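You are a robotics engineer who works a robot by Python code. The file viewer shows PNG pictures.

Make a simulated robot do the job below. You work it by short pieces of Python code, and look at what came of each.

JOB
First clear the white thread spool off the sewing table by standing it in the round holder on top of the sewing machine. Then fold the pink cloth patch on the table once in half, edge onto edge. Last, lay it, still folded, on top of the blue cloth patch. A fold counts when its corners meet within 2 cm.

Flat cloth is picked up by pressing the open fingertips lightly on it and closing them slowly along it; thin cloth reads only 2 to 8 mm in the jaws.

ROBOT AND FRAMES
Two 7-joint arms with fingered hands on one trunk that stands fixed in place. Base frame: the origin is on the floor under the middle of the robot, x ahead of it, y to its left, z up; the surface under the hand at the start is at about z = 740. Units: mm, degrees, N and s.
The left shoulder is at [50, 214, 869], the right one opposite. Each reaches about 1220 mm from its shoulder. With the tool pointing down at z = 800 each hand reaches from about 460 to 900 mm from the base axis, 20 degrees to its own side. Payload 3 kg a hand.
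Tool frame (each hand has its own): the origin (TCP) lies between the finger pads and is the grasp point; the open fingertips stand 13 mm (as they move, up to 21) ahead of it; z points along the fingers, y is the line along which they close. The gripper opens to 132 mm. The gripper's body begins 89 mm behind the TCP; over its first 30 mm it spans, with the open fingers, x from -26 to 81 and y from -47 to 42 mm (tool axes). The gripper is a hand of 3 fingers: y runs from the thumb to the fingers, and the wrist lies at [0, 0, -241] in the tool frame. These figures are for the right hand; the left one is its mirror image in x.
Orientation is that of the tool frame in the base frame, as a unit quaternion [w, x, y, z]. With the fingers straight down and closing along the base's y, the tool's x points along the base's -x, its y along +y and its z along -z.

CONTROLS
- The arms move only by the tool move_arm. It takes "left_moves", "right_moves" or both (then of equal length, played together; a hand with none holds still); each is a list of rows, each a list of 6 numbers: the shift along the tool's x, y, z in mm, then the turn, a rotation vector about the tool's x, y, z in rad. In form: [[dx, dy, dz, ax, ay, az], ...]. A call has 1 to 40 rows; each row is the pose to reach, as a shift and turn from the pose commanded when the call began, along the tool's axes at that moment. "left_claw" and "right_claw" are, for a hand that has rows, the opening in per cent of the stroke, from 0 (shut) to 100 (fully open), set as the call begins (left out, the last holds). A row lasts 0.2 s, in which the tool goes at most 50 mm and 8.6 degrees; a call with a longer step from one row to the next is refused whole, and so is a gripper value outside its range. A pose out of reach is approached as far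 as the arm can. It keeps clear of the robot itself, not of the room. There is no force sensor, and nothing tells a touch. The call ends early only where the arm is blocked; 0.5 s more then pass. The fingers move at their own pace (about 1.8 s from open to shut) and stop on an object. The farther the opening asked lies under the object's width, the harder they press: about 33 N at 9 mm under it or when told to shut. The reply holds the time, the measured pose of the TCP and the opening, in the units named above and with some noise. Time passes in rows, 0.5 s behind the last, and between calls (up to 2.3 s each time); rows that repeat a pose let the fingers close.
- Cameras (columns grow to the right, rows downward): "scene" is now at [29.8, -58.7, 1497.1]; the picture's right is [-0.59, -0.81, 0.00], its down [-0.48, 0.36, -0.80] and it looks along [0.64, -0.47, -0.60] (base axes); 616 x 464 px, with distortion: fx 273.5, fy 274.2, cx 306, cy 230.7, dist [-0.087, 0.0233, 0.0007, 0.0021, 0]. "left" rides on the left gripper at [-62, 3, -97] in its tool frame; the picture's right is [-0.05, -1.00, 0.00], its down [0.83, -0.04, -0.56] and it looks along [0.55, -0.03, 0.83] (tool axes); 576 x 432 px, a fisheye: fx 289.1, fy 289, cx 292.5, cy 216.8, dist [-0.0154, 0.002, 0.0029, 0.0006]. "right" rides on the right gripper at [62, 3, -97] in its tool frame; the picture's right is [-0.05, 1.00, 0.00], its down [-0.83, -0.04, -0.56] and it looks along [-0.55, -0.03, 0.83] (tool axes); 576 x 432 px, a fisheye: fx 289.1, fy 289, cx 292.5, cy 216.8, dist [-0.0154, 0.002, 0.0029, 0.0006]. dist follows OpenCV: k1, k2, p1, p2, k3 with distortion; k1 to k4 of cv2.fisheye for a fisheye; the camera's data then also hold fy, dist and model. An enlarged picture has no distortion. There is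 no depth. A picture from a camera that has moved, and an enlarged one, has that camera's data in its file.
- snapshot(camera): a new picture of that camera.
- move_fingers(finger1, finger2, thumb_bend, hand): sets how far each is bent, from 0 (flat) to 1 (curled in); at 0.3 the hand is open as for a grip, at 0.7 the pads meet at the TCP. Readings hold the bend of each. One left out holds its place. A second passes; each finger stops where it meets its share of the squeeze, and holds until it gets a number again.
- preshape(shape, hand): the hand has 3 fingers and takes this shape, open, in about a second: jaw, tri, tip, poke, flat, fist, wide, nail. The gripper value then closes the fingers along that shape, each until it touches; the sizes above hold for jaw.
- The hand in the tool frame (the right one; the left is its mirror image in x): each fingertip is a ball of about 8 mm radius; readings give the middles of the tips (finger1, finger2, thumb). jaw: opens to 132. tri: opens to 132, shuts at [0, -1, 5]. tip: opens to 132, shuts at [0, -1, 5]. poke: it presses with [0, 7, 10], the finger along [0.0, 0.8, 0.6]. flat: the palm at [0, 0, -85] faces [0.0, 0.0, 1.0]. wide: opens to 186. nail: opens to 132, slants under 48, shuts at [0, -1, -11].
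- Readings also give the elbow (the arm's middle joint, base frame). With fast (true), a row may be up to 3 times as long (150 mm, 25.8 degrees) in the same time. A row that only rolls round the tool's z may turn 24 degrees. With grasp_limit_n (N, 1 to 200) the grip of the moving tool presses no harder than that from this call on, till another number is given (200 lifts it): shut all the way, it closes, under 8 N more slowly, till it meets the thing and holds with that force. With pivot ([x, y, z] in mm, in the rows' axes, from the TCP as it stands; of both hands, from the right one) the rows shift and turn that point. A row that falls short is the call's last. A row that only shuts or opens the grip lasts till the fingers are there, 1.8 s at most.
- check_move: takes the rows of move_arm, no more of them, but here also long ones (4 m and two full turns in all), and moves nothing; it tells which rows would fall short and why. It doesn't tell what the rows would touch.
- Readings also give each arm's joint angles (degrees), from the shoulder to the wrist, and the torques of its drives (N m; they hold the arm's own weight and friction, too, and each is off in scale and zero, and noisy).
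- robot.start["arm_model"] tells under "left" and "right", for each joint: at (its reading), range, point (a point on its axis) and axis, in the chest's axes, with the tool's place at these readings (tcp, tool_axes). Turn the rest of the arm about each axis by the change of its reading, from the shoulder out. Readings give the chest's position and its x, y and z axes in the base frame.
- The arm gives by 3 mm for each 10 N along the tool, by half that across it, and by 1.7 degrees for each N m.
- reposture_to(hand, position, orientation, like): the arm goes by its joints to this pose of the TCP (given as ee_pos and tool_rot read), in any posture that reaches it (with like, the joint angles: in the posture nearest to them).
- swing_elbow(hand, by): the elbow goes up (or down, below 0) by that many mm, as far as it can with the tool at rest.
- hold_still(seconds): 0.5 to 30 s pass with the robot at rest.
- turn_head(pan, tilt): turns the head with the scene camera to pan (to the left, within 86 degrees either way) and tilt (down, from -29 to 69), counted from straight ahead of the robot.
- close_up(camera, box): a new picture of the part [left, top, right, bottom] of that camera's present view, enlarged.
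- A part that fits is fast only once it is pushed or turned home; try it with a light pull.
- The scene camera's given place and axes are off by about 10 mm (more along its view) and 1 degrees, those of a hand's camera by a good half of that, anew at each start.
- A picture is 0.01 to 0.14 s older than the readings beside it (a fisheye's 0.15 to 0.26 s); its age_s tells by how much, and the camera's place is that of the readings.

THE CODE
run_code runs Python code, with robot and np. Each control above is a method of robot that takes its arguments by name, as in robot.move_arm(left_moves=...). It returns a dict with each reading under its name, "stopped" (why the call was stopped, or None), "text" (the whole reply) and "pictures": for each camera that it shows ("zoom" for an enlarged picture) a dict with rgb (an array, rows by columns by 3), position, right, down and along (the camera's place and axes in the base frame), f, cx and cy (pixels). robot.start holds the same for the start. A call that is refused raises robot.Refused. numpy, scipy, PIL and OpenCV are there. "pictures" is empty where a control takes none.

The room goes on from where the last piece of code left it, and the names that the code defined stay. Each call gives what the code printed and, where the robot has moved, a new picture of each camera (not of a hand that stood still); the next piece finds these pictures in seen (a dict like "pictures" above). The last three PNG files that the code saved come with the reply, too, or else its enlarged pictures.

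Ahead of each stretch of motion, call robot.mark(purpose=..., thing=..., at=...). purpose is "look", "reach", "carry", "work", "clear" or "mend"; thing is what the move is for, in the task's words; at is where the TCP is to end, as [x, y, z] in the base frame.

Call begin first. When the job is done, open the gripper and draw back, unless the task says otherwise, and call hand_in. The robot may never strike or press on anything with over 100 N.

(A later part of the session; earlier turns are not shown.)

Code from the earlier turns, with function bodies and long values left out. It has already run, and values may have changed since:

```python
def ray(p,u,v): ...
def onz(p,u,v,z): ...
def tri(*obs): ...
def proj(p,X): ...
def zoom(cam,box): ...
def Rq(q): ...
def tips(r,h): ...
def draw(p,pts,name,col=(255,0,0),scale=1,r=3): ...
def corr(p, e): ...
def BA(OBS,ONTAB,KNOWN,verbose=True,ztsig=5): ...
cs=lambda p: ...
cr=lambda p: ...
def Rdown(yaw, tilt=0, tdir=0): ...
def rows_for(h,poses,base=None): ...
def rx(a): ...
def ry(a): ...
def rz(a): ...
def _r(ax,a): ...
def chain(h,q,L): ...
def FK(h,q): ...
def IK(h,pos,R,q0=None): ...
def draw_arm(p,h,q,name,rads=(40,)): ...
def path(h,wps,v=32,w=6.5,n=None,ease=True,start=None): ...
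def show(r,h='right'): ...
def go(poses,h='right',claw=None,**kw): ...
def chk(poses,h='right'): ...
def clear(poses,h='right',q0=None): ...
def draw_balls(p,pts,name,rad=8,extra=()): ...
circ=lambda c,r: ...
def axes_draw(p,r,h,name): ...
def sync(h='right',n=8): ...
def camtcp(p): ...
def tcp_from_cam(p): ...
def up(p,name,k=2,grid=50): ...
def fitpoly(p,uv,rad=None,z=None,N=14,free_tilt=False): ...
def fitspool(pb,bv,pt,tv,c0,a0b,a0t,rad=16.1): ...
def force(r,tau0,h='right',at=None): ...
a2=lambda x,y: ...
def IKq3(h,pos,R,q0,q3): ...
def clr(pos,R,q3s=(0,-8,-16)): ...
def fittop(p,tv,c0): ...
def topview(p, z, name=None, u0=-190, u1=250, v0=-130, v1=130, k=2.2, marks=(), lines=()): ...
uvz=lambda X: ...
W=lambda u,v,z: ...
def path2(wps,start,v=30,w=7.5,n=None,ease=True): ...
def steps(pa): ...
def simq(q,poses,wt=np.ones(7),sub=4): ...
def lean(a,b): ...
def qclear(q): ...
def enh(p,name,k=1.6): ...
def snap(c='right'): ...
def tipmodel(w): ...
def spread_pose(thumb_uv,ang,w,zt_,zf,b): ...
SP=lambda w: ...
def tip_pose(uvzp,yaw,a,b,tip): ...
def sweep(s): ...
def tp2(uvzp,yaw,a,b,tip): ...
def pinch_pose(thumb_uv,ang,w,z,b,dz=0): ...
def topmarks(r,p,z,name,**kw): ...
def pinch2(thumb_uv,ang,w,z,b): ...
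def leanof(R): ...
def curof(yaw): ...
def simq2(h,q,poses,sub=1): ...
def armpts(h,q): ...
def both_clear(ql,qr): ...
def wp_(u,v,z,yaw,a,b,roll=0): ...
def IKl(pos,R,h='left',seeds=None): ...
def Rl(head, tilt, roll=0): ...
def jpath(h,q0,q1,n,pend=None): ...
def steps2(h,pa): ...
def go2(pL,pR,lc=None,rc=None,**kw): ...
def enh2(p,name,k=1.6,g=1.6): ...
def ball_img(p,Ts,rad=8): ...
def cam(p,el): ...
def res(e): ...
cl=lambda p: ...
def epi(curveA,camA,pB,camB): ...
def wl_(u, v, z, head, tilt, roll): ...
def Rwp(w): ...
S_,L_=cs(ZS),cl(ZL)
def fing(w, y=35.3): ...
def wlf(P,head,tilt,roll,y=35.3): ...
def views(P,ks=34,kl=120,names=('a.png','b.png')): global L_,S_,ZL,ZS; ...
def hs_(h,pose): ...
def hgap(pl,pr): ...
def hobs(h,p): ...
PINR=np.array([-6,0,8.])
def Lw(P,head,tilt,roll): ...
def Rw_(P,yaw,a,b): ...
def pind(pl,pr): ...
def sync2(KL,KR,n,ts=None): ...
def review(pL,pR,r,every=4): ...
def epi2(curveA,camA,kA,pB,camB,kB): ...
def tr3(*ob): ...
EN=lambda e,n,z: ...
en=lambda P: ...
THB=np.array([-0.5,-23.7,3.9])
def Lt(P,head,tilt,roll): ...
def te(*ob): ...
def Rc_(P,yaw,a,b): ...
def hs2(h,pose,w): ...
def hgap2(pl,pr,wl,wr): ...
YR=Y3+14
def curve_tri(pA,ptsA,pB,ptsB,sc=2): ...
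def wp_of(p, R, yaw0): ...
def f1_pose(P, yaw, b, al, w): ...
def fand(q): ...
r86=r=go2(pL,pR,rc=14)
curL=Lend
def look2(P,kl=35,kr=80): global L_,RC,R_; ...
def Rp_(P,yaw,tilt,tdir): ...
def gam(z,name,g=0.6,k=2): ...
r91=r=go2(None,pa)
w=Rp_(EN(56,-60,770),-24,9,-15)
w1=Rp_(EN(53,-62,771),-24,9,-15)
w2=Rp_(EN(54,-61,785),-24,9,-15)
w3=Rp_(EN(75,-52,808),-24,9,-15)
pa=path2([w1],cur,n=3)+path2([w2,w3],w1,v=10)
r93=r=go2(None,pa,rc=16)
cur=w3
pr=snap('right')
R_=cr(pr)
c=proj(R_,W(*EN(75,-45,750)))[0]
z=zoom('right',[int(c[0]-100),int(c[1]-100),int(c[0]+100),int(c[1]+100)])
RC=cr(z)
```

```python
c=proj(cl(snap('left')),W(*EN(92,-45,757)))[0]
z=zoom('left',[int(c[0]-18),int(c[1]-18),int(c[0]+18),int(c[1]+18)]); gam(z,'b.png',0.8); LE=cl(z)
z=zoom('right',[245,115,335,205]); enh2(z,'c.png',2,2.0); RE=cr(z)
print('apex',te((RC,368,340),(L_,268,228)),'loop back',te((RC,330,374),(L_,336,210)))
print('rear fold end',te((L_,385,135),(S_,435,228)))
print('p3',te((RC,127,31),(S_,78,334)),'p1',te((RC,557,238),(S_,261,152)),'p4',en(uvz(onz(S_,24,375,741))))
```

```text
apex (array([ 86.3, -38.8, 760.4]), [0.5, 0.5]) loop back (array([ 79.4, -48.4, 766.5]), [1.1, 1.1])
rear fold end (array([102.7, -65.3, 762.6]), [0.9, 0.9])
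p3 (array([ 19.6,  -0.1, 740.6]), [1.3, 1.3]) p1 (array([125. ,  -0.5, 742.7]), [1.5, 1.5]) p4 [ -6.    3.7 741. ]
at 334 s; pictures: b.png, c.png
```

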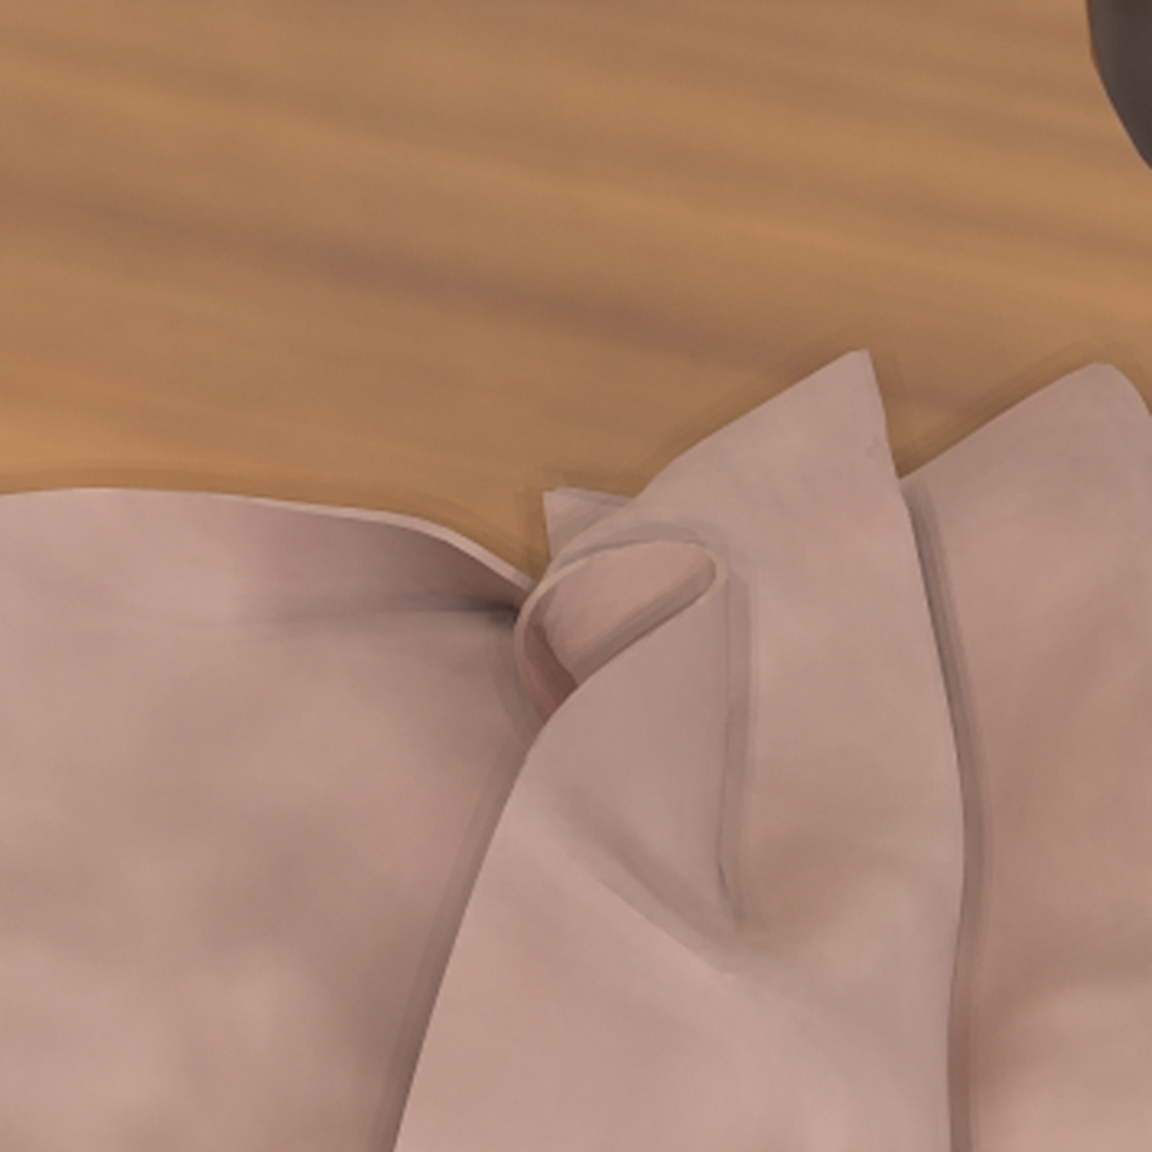

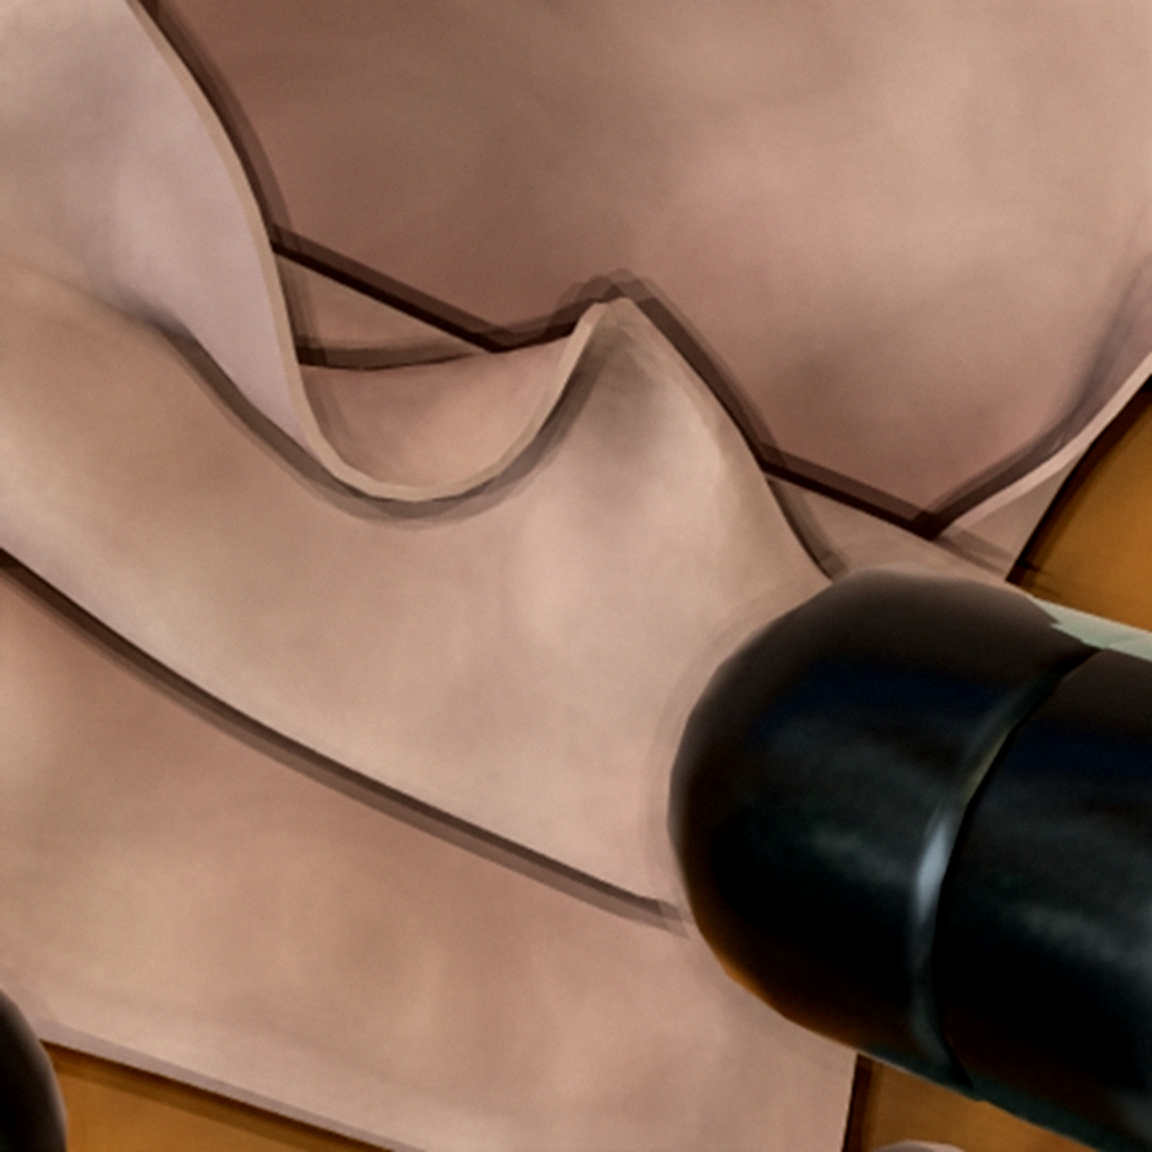

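```python
Rn=[(255,62),(300,120),(335,185),(400,285),(460,360),(500,425),(520,490),(540,540),(580,600),(608,660),(620,720),(655,748),(700,735),(725,690),(738,678)]
Sn=[(157,668),(200,645),(240,610),(270,606),(340,605),(390,585),(440,535),(490,485),(520,474),(600,470),(640,470),(660,478),(668,455),(628,450)]
Ln=[(295,1152),(330,1060),(380,995),(410,960),(440,850),(490,690),(540,545),(580,490),(640,455),(672,425),(660,405),(610,400),(560,420),(535,455)]
for a,b,p in zip(curve_tri(RC,Rn,S_,Sn),curve_tri(RC,Rn,L_,Ln),Rn): print(p,a,b)
print('lower fold',[en(uvz(onz(RC,*px,746))).tolist() for px in ((306,328),(345,347),(440,382))])
print(THB, PINR, globals().get('PINL'))
```

```text
(255, 62) ([20.6, -1.3, 743.2], 0.3) ([21.7, -1.4, 750.0], 14.7)
(300, 120) ([26.2, -4.3, 746.5], 0.4) ([26.1, -4.3, 745.8], 2.6)
(335, 185) ([31.0, -8.3, 749.5], 0.5) ([30.9, -8.4, 748.5], 0.5)
(400, 285) ([39.2, -14.5, 747.8], 0.4) ([39.2, -14.5, 748.0], 0.7)
(460, 360) ([47.1, -19.0, 748.2], 0.1) ([47.0, -19.3, 745.0], 0.4)
(500, 425) ([52.8, -22.8, 755.2], 0.4) ([53.0, -23.4, 750.5], 0.5)
(520, 490) ([56.3, -27.0, 763.8], 0.3) ([56.6, -27.6, 759.5], 0.7)
(540, 540) ([59.5, -30.4, 767.2], 0.5) ([59.7, -30.8, 764.8], 0.4)
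(580, 600) ([65.5, -34.8, 766.5], 0.1) ([65.4, -34.7, 767.2], 0.1)
(608, 660) ([70.5, -39.9, 766.2], 0.3) ([69.3, -38.0, 774.2], 0.7)
(620, 720) ([74.2, -46.0, 765.8], 0.2) ([73.8, -45.3, 768.0], 0.3)
(655, 748) ([78.6, -47.0, 768.2], 7.2) ([79.3, -47.9, 765.0], 0.4)
(700, 735) ([84.0, -45.0, 763.8], 8.0) ([85.0, -46.2, 759.2], 0.8)
(725, 690) ([86.9, -41.1, 754.8], 0.3) ([87.2, -41.4, 753.5], 0.3)
(738, 678) ([88.2, -39.5, 753.5], 0.3) ([89.3, -40.5, 748.8], 0.5)
lower fold [[73.9, -44.1, 746.0], [85.0, -45.2, 746.0], [112.8, -45.2, 746.0]]
[ -0.5 -23.7   3.9] [-6.  0.  8.] [0. 0. 5.]
at 334 s; pictures: none, as the robot has not moved
```

```python
PINLC=np.array([6,1,4.5])
def Lp_(P,head,tilt,roll):
    w=wl_(0,0,0,head,tilt,roll); return (W(*P)-Rwp(w)@PINLC,)+w[1:]
def ltips(w,op):
    T=np.array([[-11.2,op/2+7.5,4.8],[11,op/2+7.5,4.5],[0,-op/2-8.6,3.9]]) if op>0 else np.array([[-11.5,0,4.8],[11.5,4,5.5],[0,-2,3.9]])
    return [en(uvz(w[0]+Rwp(w)@t)).tolist() for t in T]
qL=np.array(r86['left_joint angles']); qR=np.array(r93['right_joint angles'])
wRw=Rc_(EN(125,-25,845),YR+5,16,0)
for head,tilt,roll in ((-6,56,8),(-10,56,8),(-10,62,5),(0,56,8)):
    w=Lp_(EN(56,-37,760),head,tilt,roll); wh=Lp_(EN(50,-30,790),head,tilt,roll)
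    print(head,tilt,roll,'open',ltips(w,24),'closed',ltips(w,0))
    A,ra=hs2('left',(w[0],Rwp(w)),24); print('  low',np.round(A[:,2]-ra)[:12])
    mid=Lp_(EN(-40,-5,825),(head+10)/2-3,tilt+1,roll/2)
    pL,pR=sync2([curL,mid,wh,w],[cur,Rc_(EN(100,-38,835),0,13,0),wRw,wRw],14,[0,2,4,5.2])
    QL=simq2('left',qL,pL); QR=simq2('right',qR,pR)
    print('  gap',[hgap2(a,b,24,24)[0] for a,b in zip(pL,pR)],'fan',min(fand(q) for q in QL),'obst',int(min(hobs('left',a)[0] for a in pL)))
    for i in (6,13): print('  ',both_clear(QL[i],QR[i]))
    print('  ',robot.check_move(left_moves=rows_for('left',pL),right_moves=rows_for('right',pR))['text'].split('\n')[0])
```

```text
-6 56 8 open [[73.9, -23.6, 771.8], [61.6, -19.8, 753.8], [49.2, -56.9, 767.8]] closed [[65.3, -41.0, 774.3], [55.1, -33.8, 754.6], [57.5, -40.4, 765.6]]
  low [744. 763. 746. 766. 759. 779. 777. 797. 758. 764. 779. 795.]
  gap [158, 143, 128, 115, 104, 84, 62, 44, 34, 31, 32, 36, 41, 44] fan -95 obst 91
   L [-13, 28, -8, 5, 60, 16, 15] mach 206 spool 469 umax -167 vmax -32 zmin 927 | R [19, 27, 1, 1, 8, 29, -31] mach 154 spool 144 umax 98 vmax -56 zmin 1020 | LR 281
   L [156, 223, 195, 128, 1157, 126, 454] mach 696 spool 703 umax -730 vmax -596 zmin 901 | R [20, 30, 0, -5, 9, 33, -52] mach 105 spool 108 umax 109 vmax -47 zmin 1024 | LR 453
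   left hand would fall short: row 9, 10, 11, 12, 13, 14 (row 9: the arm can't take that pose from this posture; short by 16.0 mm and 1.0 degrees; no clear posture reaches the last pose from here; it does with the tool turned by [3.0, -8.0, 12.0] degrees about the base axes)
-10 56 8 open [[74.8, -24.9, 771.8], [62.8, -20.2, 753.8], [47.8, -56.4, 767.8]] closed [[65.0, -41.6, 774.3], [55.3, -33.8, 754.6], [57.3, -40.5, 765.6]]
  low [744. 763. 746. 766. 759. 779. 777. 797. 758. 764. 779. 795.]
  gap [158, 143, 128, 114, 103, 84, 61, 44, 34, 31, 32, 36, 42, 45] fan 145 obst 93
   L [-14, 29, -6, 3, 57, 18, 16] mach 212 spool 475 umax -167 vmax -23 zmin 927 | R [19, 27, 1, 1, 8, 29, -31] mach 154 spool 144 umax 98 vmax -56 zmin 1020 | LR 282
   L [-33, 37, 4, -7, 46, 23, 35] mach 156 spool 431 umax -114 vmax -56 zmin 870 | R [20, 30, 0, -5, 9, 33, -52] mach 105 spool 108 umax 109 vmax -47 zmin 1024 | LR 271
   left hand would fall short: row 8, 9, 10, 11, 12, 13, 14 (row 8: the arm can't take that pose from this posture; short by 5.0 mm and 0.0 degrees; no clear posture reaches the last pose from here; it does with the tool turned by [3.0, -8.0, 12.0] degrees about the base axes)
-10 62 5 open [[73.7, -25.1, 773.6], [63.9, -20.5, 754.2], [46.4, -56.0, 767.2]] closed [[63.2, -41.5, 775.3], [56.0, -33.9, 754.5], [56.5, -40.4, 765.8]]
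  low [744. 765. 746. 767. 757. 778. 772. 794. 757. 761. 773. 788.]
  gap [158, 143, 128, 114, 103, 94, 74, 56, 45, 40, 42, 47, 53, 55] fan 79 obst 95
   L [-10, 29, -8, 5, 69, 17, 3] mach 216 spool 482 umax -177 vmax -22 zmin 910 | R [19, 27, 1, 1, 8, 29, -31] mach 154 spool 144 umax 98 vmax -56 zmin 1020 | LR 297
   L [-1166, -306, 82, -279, 629, 578, -578] mach 519 spool 524 umax -563 vmax -526 zmin 866 | R [20, 30, 0, -5, 9, 33, -52] mach 105 spool 108 umax 109 vmax -47 zmin 1024 | LR 294
   left hand would fall short: row 9, 10, 11, 12, 13, 14 (row 9: the arm can't take that pose from this posture; short by 20.0 mm and 1.0 degrees; no clear posture reaches the last pose from here; it does with the tool turned by [2.0, -7.0, 13.0] degrees about the base axes)
0 56 8 open [[72.4, -21.9, 771.8], [59.7, -19.3, 753.8], [51.3, -57.5, 767.8]] closed [[65.7, -40.0, 774.3], [54.7, -34.0, 754.6], [57.8, -40.2, 765.6]]
  low [744. 763. 746. 766. 759. 779. 777. 797. 758. 764. 779. 795.]
  gap [158, 144, 128, 115, 104, 85, 63, 45, 34, 31, 31, 35, 41, 44] fan 150 obst 90
   L [-12, 27, -9, 7, 65, 14, 12] mach 197 spool 459 umax -168 vmax -46 zmin 927 | R [19, 27, 1, 1, 8, 29, -31] mach 154 spool 144 umax 98 vmax -56 zmin 1020 | LR 281
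   L [-27, 32, -1, 1, 49, 16, 28] mach 161 spool 425 umax -113 vmax -55 zmin 867 | R [20, 30, 0, -5, 9, 33, -52] mach 105 spool 108 umax 109 vmax -47 zmin 1024 | LR 271
   left hand would fall short: row 10, 11, 12, 13, 14 (row 10: the arm can't take that pose from this posture; short by 11.0 mm and 0.0 degrees; no clear posture reaches the last pose from here; it does with the tool turned by [4.0, -7.0, 12.0] degrees about the base axes)
at 334 s; pictures: scene
```

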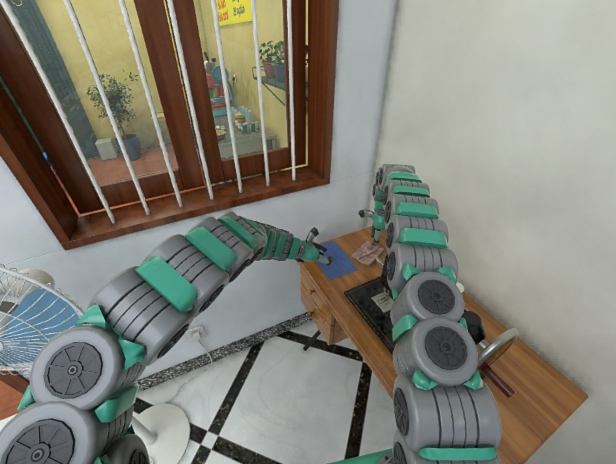

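```python
wRw=Rc_(EN(120,-20,845),YR-5,20,5)
for head,tilt,roll in ((10,56,8),(14,56,8),(14,62,5),(18,58,8),(22,58,8)):
    w=Lp_(EN(56,-37,760),head,tilt,roll); wh=Lp_(EN(50,-30,790),head,tilt,roll)
    mid=Lp_(EN(-40,-15,825),(head+10)/2-2,54,roll/2)
    pL,pR=sync2([curL,mid,wh,w],[cur,Rc_(EN(100,-38,835),0,15,3),wRw,wRw],14,[0,2,4,5.2])
    QL=simq2('left',qL,pL,2); QR=simq2('right',qR,pR)
    print(head,tilt,roll,'gap',min(hgap2(a,b,24,24)[0] for a,b in zip(pL,pR)),'fan',min(fand(q) for q in QL),'obst',int(min(hobs('left',a)[0] for a in pL)))
    for i in (6,13): print('  ',both_clear(QL[i],QR[i]))
    print('  ',robot.check_move(left_moves=rows_for('left',pL),right_moves=rows_for('right',pR))['text'].split('\n')[0])
```

```text
10 56 8 gap 11 fan 165 obst 78
   L [-13, 25, -11, 10, 68, 11, 15] mach 173 spool 431 umax -159 vmax -71 zmin 932 | R [17, 24, 1, 5, 6, 24, -29] mach 186 spool 181 umax 84 vmax -64 zmin 1017 | LR 257
   L [-28, 32, -2, 2, 50, 12, 34] mach 148 spool 403 umax -97 vmax -63 zmin 869 | R [20, 24, -1, 5, 8, 22, -44] mach 185 spool 176 umax 86 vmax -57 zmin 1019 | LR 237
   every row is in reach
14 56 8 gap 11 fan 167 obst 77
   L [-14, 25, -11, 10, 70, 10, 15] mach 168 spool 424 umax -158 vmax -78 zmin 932 | R [17, 24, 1, 5, 6, 24, -29] mach 186 spool 181 umax 84 vmax -64 zmin 1017 | LR 256
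   L [-29, 30, -2, 4, 52, 10, 34] mach 138 spool 389 umax -95 vmax -73 zmin 869 | R [20, 24, -1, 5, 8, 22, -44] mach 185 spool 176 umax 86 vmax -57 zmin 1019 | LR 236
   every row is in reach
14 62 5 gap 22 fan 167 obst 77
   L [-10, 25, -13, 10, 75, 9, 9] mach 168 spool 425 umax -160 vmax -79 zmin 928 | R [17, 24, 1, 5, 6, 24, -29] mach 186 spool 181 umax 84 vmax -64 zmin 1017 | LR 260
   L [-18, 31, -9, 5, 71, 8, 13] mach 142 spool 407 umax -105 vmax -76 zmin 853 | R [20, 24, -1, 5, 8, 22, -44] mach 185 spool 176 umax 86 vmax -57 zmin 1019 | LR 254
   every row is in reach
18 58 8 gap 15 fan 169 obst 77
   L [-13, 24, -12, 11, 75, 8, 13] mach 161 spool 415 umax -157 vmax -85 zmin 931 | R [17, 24, 1, 5, 6, 24, -29] mach 186 spool 181 umax 84 vmax -64 zmin 1017 | LR 257
   L [-27, 29, -4, 6, 62, 7, 26] mach 128 spool 379 umax -95 vmax -84 zmin 864 | R [20, 24, -1, 5, 8, 22, -44] mach 185 spool 176 umax 86 vmax -57 zmin 1019 | LR 241
   every row is in reach
22 58 8 gap 14 fan 170 obst 67
   L [-14, 24, -12, 12, 78, 7, 12] mach 155 spool 405 umax -155 vmax -92 zmin 931 | R [17, 24, 1, 5, 6, 24, -29] mach 186 spool 181 umax 84 vmax -64 zmin 1017 | LR 256
   L [-29, 29, -3, 7, 64, 5, 26] mach 117 spool 363 umax -92 vmax -94 zmin 864 | R [20, 24, -1, 5, 8, 22, -44] mach 185 spool 176 umax 86 vmax -57 zmin 1019 | LR 239
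   every row is in reach
at 334 s; pictures: scene
```

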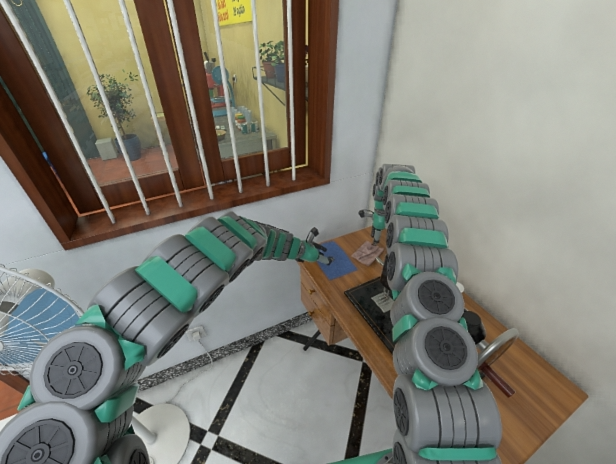

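```python
w=Lp_(EN(56,-37,760),12,59,6); wh=Lp_(EN(50,-30,790),12,59,6); mid=Lp_(EN(-40,-15,825),9,55,3)
wRw=Rc_(EN(128,-18,848),YR-5,19,0)
pL,pR=sync2([curL,mid,wh,w],[cur,Rc_(EN(103,-36,838),0,15,2),wRw,wRw],14,[0,2,4,5.2])
QL=simq2('left',qL,pL,2); QR=simq2('right',qR,pR); print(min(hgap2(a,b,24,24)[0] for a,b in zip(pL,pR)),both_clear(QL[-1],QR[-1]))
for tilt,roll in ((70,0),(76,0),(72,-20),(72,20)):
    wl=Lp_(EN(52,-32,803),12,tilt,roll)
    pl2=path2([wl],w,v=10,w=4); ql2=simq2('left',QL[-1],pl2,2)[-1]
    print(tilt,roll,robot.check_move(left_moves=rows_for('left',pL[::2]+pl2))['text'].split('\n')[0][:150])
    for yaw,a,b in ((YR,12,-3),(YR+11,14,-3),(YR,12,4),(-140,10,0)):
        wr=Rc_(EN(94,-18,786),yaw,a,b); pr2=path2([wr],wRw,v=10,w=5); qr2=simq2('right',QR[-1],pr2)[-1]
        print('   ',round(yaw),a,b,hgap2((wl[0],Rwp(wl)),(wr[0],Rwp(wr)),0,12),both_clear(ql2,qr2))
```

```text
34 L [-25, 31, -4, 4, 60, 10, 22] mach 145 spool 403 umax -101 vmax -69 zmin 861 | R [21, 27, 0, -1, 11, 28, -44] mach 143 spool 128 umax 108 vmax -49 zmin 1024 | LR 266
70 0 every row is in reach
    29 12 -3 (13, (15, 15)) L [-1, 33, -19, 2, 69, 7, 9] mach 150 spool 434 umax -123 vmax -70 zmin 872 | R [21, 29, -1, -2, 9, 30, -47] mach 101 spool 116 umax 90 vmax -42 zmin 968 | LR 233
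    40 14 -3 (13, (3, 2)) L [-1, 33, -19, 2, 69, 7, 9] mach 150 spool 434 umax -123 vmax -70 zmin 872 | R [24, 28, -3, 1, 11, 28, -58] mach 122 spool 120 umax 90 vmax -48 zmin 967 | LR 231
    29 12 4 (4, (15, 15)) L [-1, 33, -19, 2, 69, 7, 9] mach 150 spool 434 umax -123 vmax -70 zmin 872 | R [20, 26, -3, 4, 4, 25, -44] mach 141 spool 154 umax 65 vmax -42 zmin 968 | LR 213
    -140 10 0 (14, (8, 3)) L [-1, 33, -19, 2, 69, 7, 9] mach 150 spool 434 umax -123 vmax -70 zmin 872 | R [7, 31, 7, -5, 7, 33, 120] mach 80 spool 149 umax 78 vmax -35 zmin 969 | LR 226
76 0 every row is in reach
    29 12 -3 (20, (8, 9)) L [4, 36, -22, 0, 68, 7, 5] mach 155 spool 444 umax -129 vmax -72 zmin 854 | R [21, 29, -1, -2, 9, 30, -47] mach 101 spool 116 umax 90 vmax -42 zmin 968 | LR 246
    40 14 -3 (14, (3, 2)) L [4, 36, -22, 0, 68, 7, 5] mach 155 spool 444 umax -129 vmax -72 zmin 854 | R [24, 28, -3, 1, 11, 28, -58] mach 122 spool 120 umax 90 vmax -48 zmin 967 | LR 245
    29 12 4 (11, (15, 15)) L [4, 36, -22, 0, 68, 7, 5] mach 155 spool 444 umax -129 vmax -72 zmin 854 | R [20, 26, -3, 4, 4, 25, -44] mach 141 spool 154 umax 65 vmax -42 zmin 968 | LR 227
    -140 10 0 (15, (8, 3)) L [4, 36, -22, 0, 68, 7, 5] mach 155 spool 444 umax -129 vmax -72 zmin 854 | R [7, 31, 7, -5, 7, 33, 120] mach 80 spool 149 umax 78 vmax -35 zmin 969 | LR 240
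72 -20 every row is in reach
    29 12 -3 (19, (8, 9)) L [3, 35, -22, 0, 58, 7, -4] mach 150 spool 436 umax -125 vmax -73 zmin 865 | R [21, 29, -1, -2, 9, 30, -47] mach 101 spool 116 umax 90 vmax -42 zmin 968 | LR 238
    40 14 -3 (13, (2, 2)) L [3, 35, -22, 0, 58, 7, -4] mach 150 spool 436 umax -125 vmax -73 zmin 865 | R [24, 28, -3, 1, 11, 28, -58] mach 122 spool 120 umax 90 vmax -48 zmin 967 | LR 236
    29 12 4 (13, (15, 15)) L [3, 35, -22, 0, 58, 7, -4] mach 150 spool 436 umax -125 vmax -73 zmin 865 | R [20, 26, -3, 4, 4, 25, -44] mach 141 spool 154 umax 65 vmax -42 zmin 968 | LR 218
    -140 10 0 (14, (8, 3)) L [3, 35, -22, 0, 58, 7, -4] mach 150 spool 436 umax -125 vmax -73 zmin 865 | R [7, 31, 7, -5, 7, 33, 120] mach 80 spool 149 umax 78 vmax -35 zmin 969 | LR 231
72 20 every row is in reach
    29 12 -3 (18, (3, 2)) L [-1, 33, -19, 3, 80, 7, 18] mach 154 spool 439 umax -126 vmax -69 zmin 866 | R [21, 29, -1, -2, 9, 30, -47] mach 101 spool 116 umax 90 vmax -42 zmin 968 | LR 238
    40 14 -3 (10, (3, 2)) L [-1, 33, -19, 3, 80, 7, 18] mach 154 spool 439 umax -126 vmax -69 zmin 866 | R [24, 28, -3, 1, 11, 28, -58] mach 122 spool 120 umax 90 vmax -48 zmin 967 | LR 236
    29 12 4 (10, (15, 15)) L [-1, 33, -19, 3, 80, 7, 18] mach 154 spool 439 umax -126 vmax -69 zmin 866 | R [20, 26, -3, 4, 4, 25, -44] mach 141 spool 154 umax 65 vmax -42 zmin 968 | LR 217
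    -140 10 0 (15, (8, 3)) L [-1, 33, -19, 3, 80, 7, 18] mach 154 spool 439 umax -126 vmax -69 zmin 866 | R [7, 31, 7, -5, 7, 33, 120] mach 80 spool 149 umax 78 vmax -35 zmin 969 | LR 230
at 334 s; pictures: scene
```

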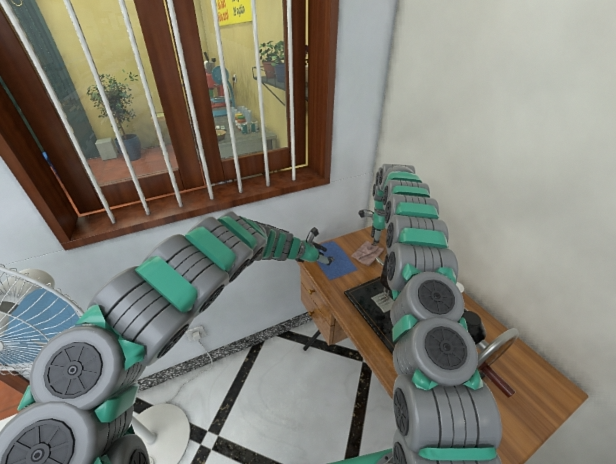

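```python
wh=Lp_(EN(54,-34,776),12,59,6); mid=Lp_(EN(-30,-15,818),9,55,3)
pL,pR=sync2([curL,mid,wh],[cur,Rc_(EN(110,-30,842),8,16,1),wRw],13,[0,2.3,4])
print(np.round(steps2('left',pL),1),np.round(steps2('right',pR),1),[hgap2(a,b,24,24)[0] for a,b in zip(pL,pR)],min(hobs('left',a)[0] for a in pL))
print(robot.check_move(left_moves=rows_for('left',pL),right_moves=rows_for('right',pR))['text'].split('\n')[0])
robot.mark(purpose='mend',thing='pink cloth patch',at=list(wh[0].round()))
r94=r=go2(pL,pR,lc=18); cur=wRw; curL=wh
print([en(uvz(t)).tolist() for t in tips(r,'left')]); print(both_clear(np.array(r['left_joint angles']),np.array(r['right_joint angles'])))
views(EN(65,-35,760),12,90); pr=snap('right'); R_=cr(pr); c=proj(R_,W(*EN(65,-35,760)))[0]; c=np.clip(c,70,[506,362]); z=zoom('right',[int(c[0]-70),int(c[1]-70),int(c[0]+70),int(c[1]+70)]); enh2(z,'c.png',2,1.8); RC=cr(z)
```

```text
[20.5  1.7] [9.6 5.5] [160, 148, 136, 125, 117, 103, 87, 72, 59, 49, 43, 40, 40] 82.79258108464721
every row is in reach
left t 336.8 uvz [ 46.2 -36.2 781.8] cmd [ 47.7 -35.1 783.5] w 24.6 bend [0.63, 0.63, 0.63] tips [[-11.9, 20.1, 5.0], [12.4, 18.8, 5.7], [0.3, -21.3, 4.0]] 
  q [-23.7, 29.7, -4.7, 5.2, 61.2, 9.6, 21.7] tau [0.74, -31.75, 1.1, -5.19, 0.6, -0.06, -0.04]
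right t 336.8 uvz [109.7  11.  852.5] cmd [108.4   9.9 852.7] w 21.2 bend [0.64, 0.63, 0.64] tips [[12.2, 19.1, 5.6], [-12.4, 19.3, 4.7], [0.2, -20.1, 4.2]] 
  q [21.1, 27.5, -0.3, -0.9, 11.2, 28.4, -44.0] tau [-1.35, -27.4, 0.11, -1.15, 0.38, -0.78, 0.05]
[[65.3, -16.0, 787.5], [52.8, -16.9, 766.7], [50.8, -56.2, 781.3]]
L [-24, 30, -5, 5, 61, 10, 22] mach 144 spool 404 umax -105 vmax -69 zmin 878 | R [21, 28, 0, -1, 11, 28, -44] mach 143 spool 126 umax 110 vmax -49 zmin 1027 | LR 262
at 337 s; pictures: scene, right, left, a.png, b.png, c.png
```

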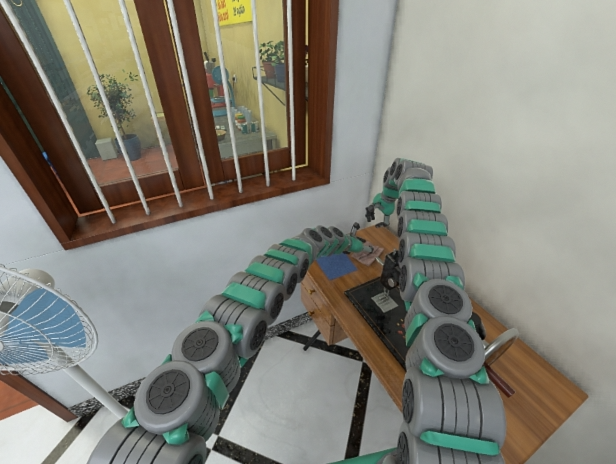

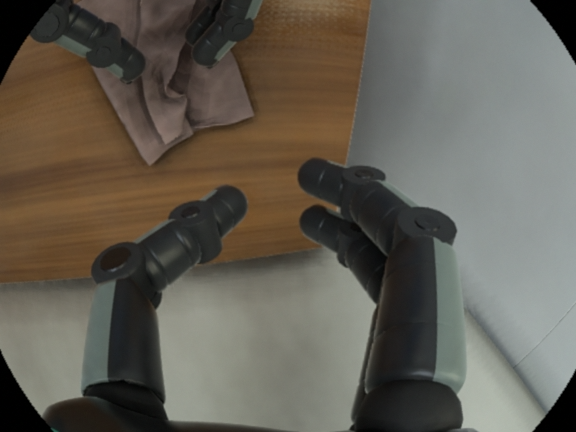

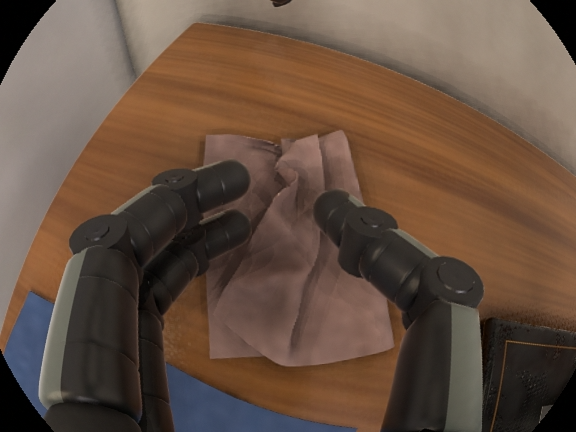

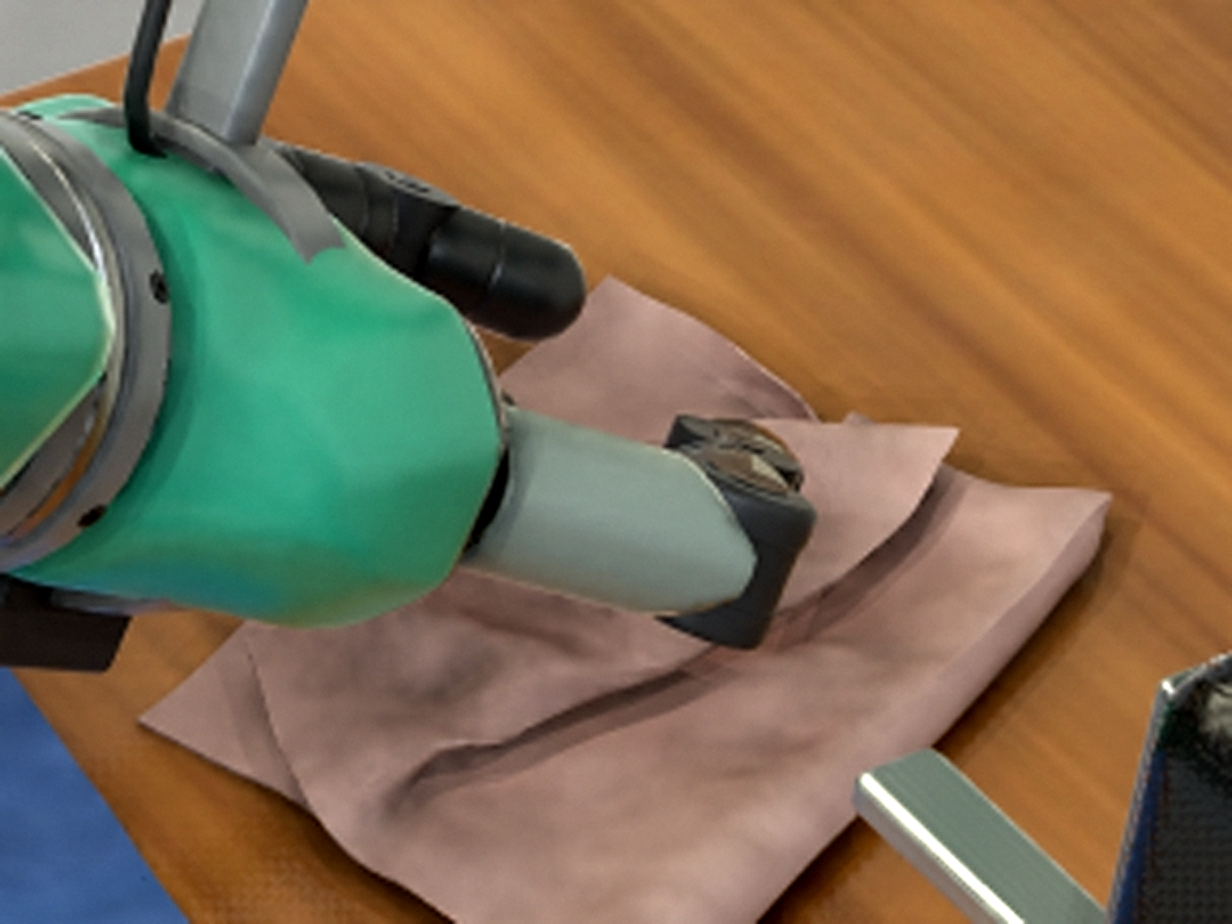

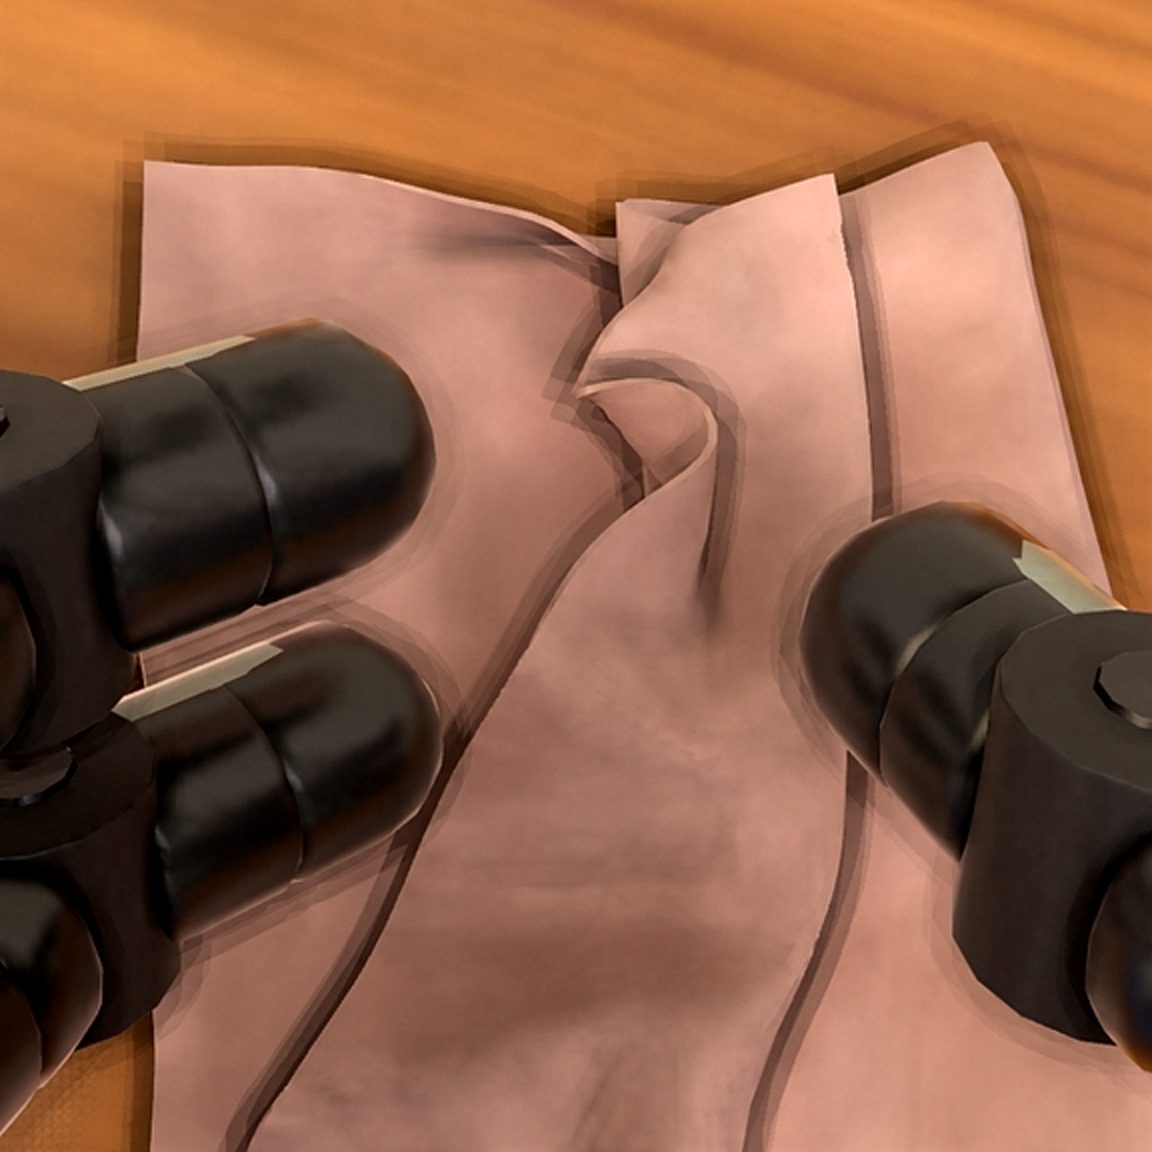

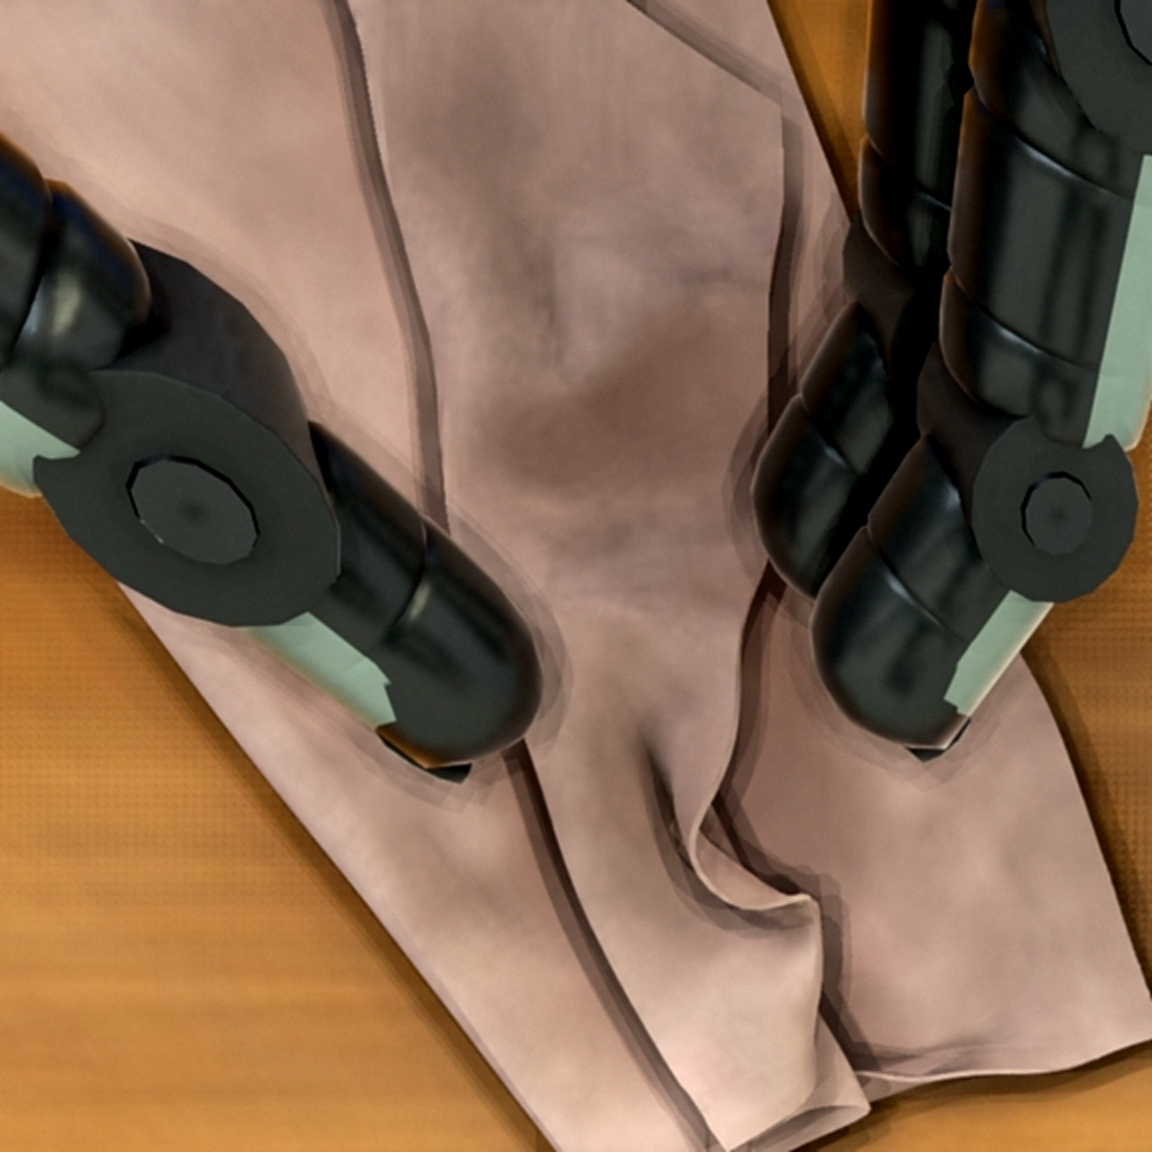

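```python
w=Lp_(EN(65,-39,761.5),12,59,6); print(ltips(w,24.6),ltips(w,0))
pa=path2([Lp_(EN(63,-36,768),12,59,6),w],curL,v=6)
tau94=np.array(r94['left_joint torques'])
r95=r=go2(pa,None); curL=w
print([en(uvz(t)).tolist() for t in tips(r,'left')],force(r,tau94,'left')[0].round(1))
look2(EN(65,-35,760),80,60)
```

```text
[[77.6, -20.9, 774.3], [65.7, -20.5, 755.6], [63.8, -60.4, 768.9]] [[74.2, -40.3, 776.4], [63.5, -36.2, 756.0], [67.1, -41.9, 767.2]]
left t 338.3 uvz [ 56.6 -33.8 768.6] cmd [ 59.8 -34.9 769. ] w 24.6 bend [0.63, 0.63, 0.63] tips [[-11.9, 20.1, 5.0], [12.4, 18.8, 5.7], [0.3, -21.3, 4.0]] 
  q [-28.2, 31.3, -1.9, 3.3, 56.5, 10.4, 26.3] tau [0.12, -30.71, -0.54, -4.61, 0.72, -0.19, -0.09]
[[75.7, -18.3, 774.4], [63.3, -19.3, 753.5], [61.2, -58.5, 768.1]] [-1.3  2.3  1.1]
at 338 s; pictures: scene, left, b.png, c.png
```

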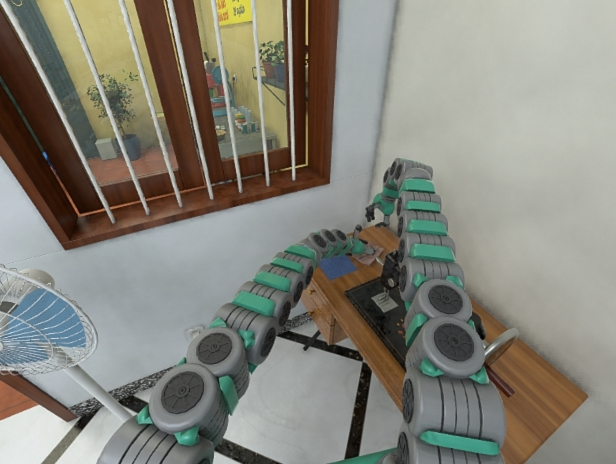

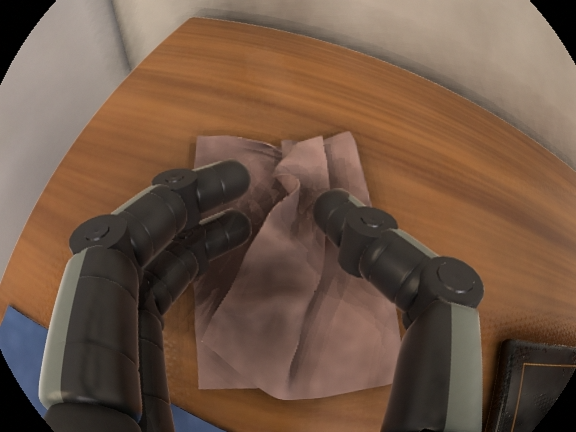

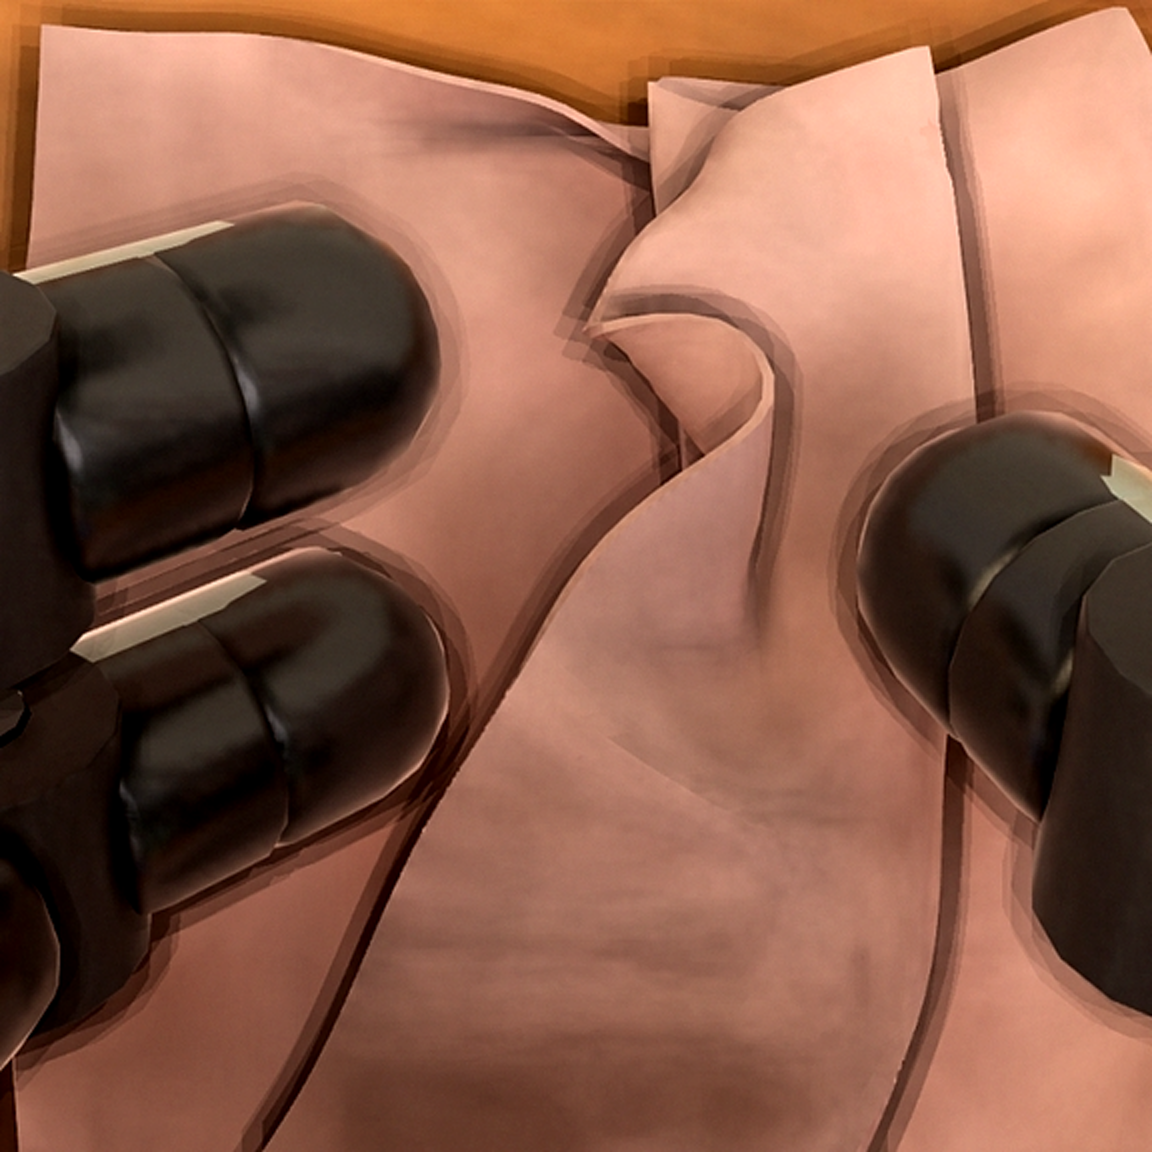

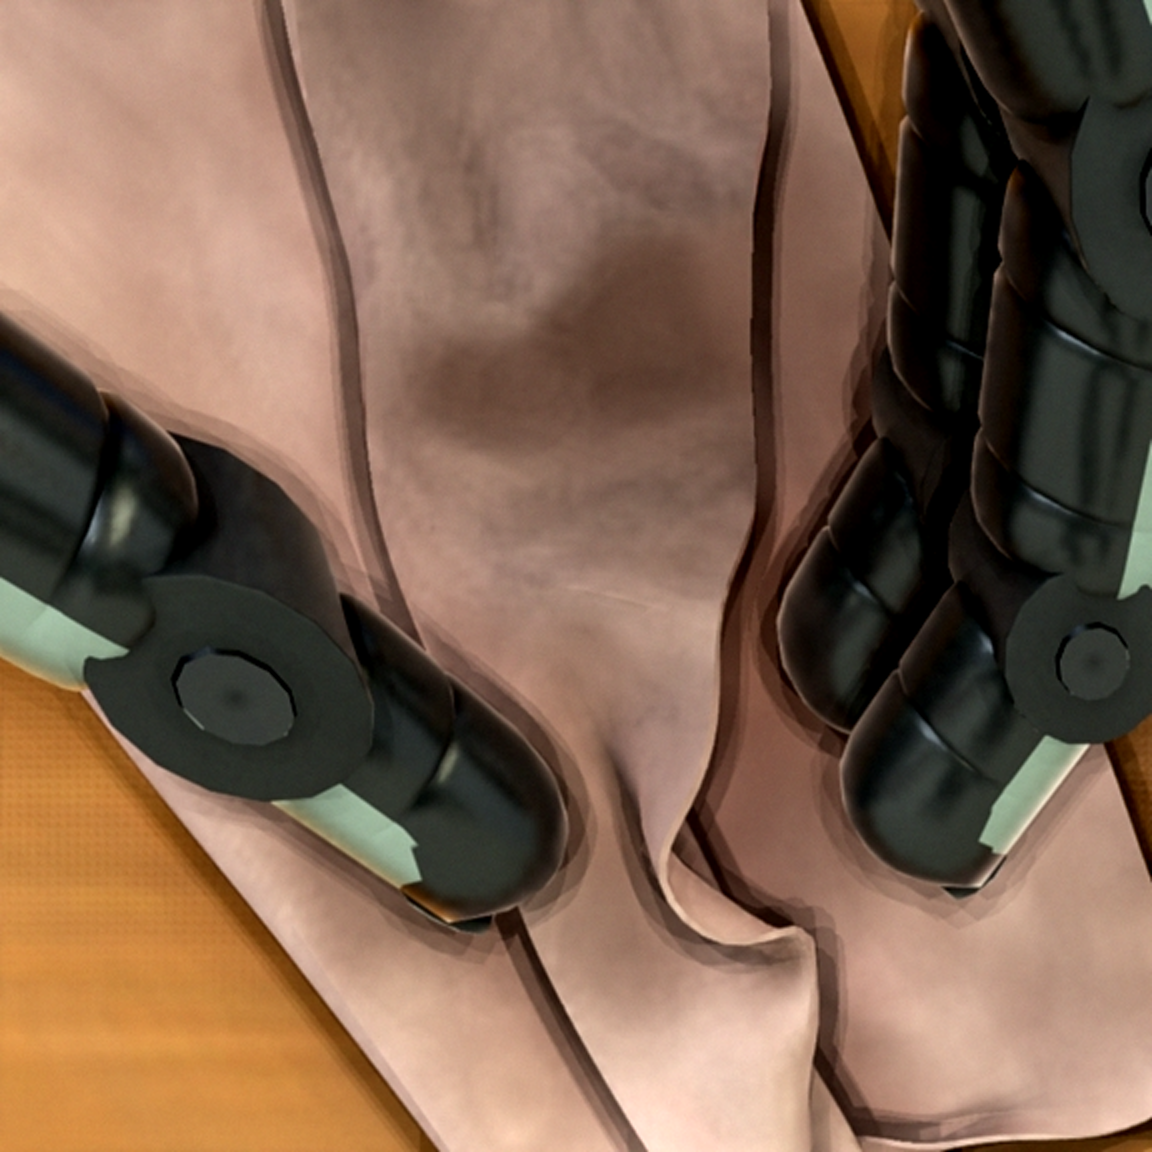

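```python
w=Lp_(EN(64.5,-41,761.5),12,59,6)
pa=path2([w],curL,n=6)
r96=r=go2(pa,None,lc=0,grasp_limit_n=14); curL=w
print([en(uvz(t)).tolist() for t in tips(r,'left')],force(r,tau94,'left')[0].round(1))
look2(EN(65,-35,760),80,60)
```

```text
left t 340.5 uvz [ 57.7 -35.5 767.8] cmd [ 60.2 -36.9 769. ] w 0.0 bend [0.73, 0.71, 0.7] tips [[-12.0, -0.3, 4.7], [12.1, 2.7, 5.4], [-0.2, -3.7, 3.6]] 
  q [-28.0, 31.2, -2.1, 3.4, 56.8, 10.3, 26.1] tau [0.65, -32.14, -0.03, -4.23, 0.71, -0.55, -0.08]
[[72.2, -40.2, 775.6], [60.7, -37.0, 754.5], [64.5, -43.1, 766.4]] [-1.4  1.7  0.8]
at 342 s; pictures: scene, left, b.png, c.png
```

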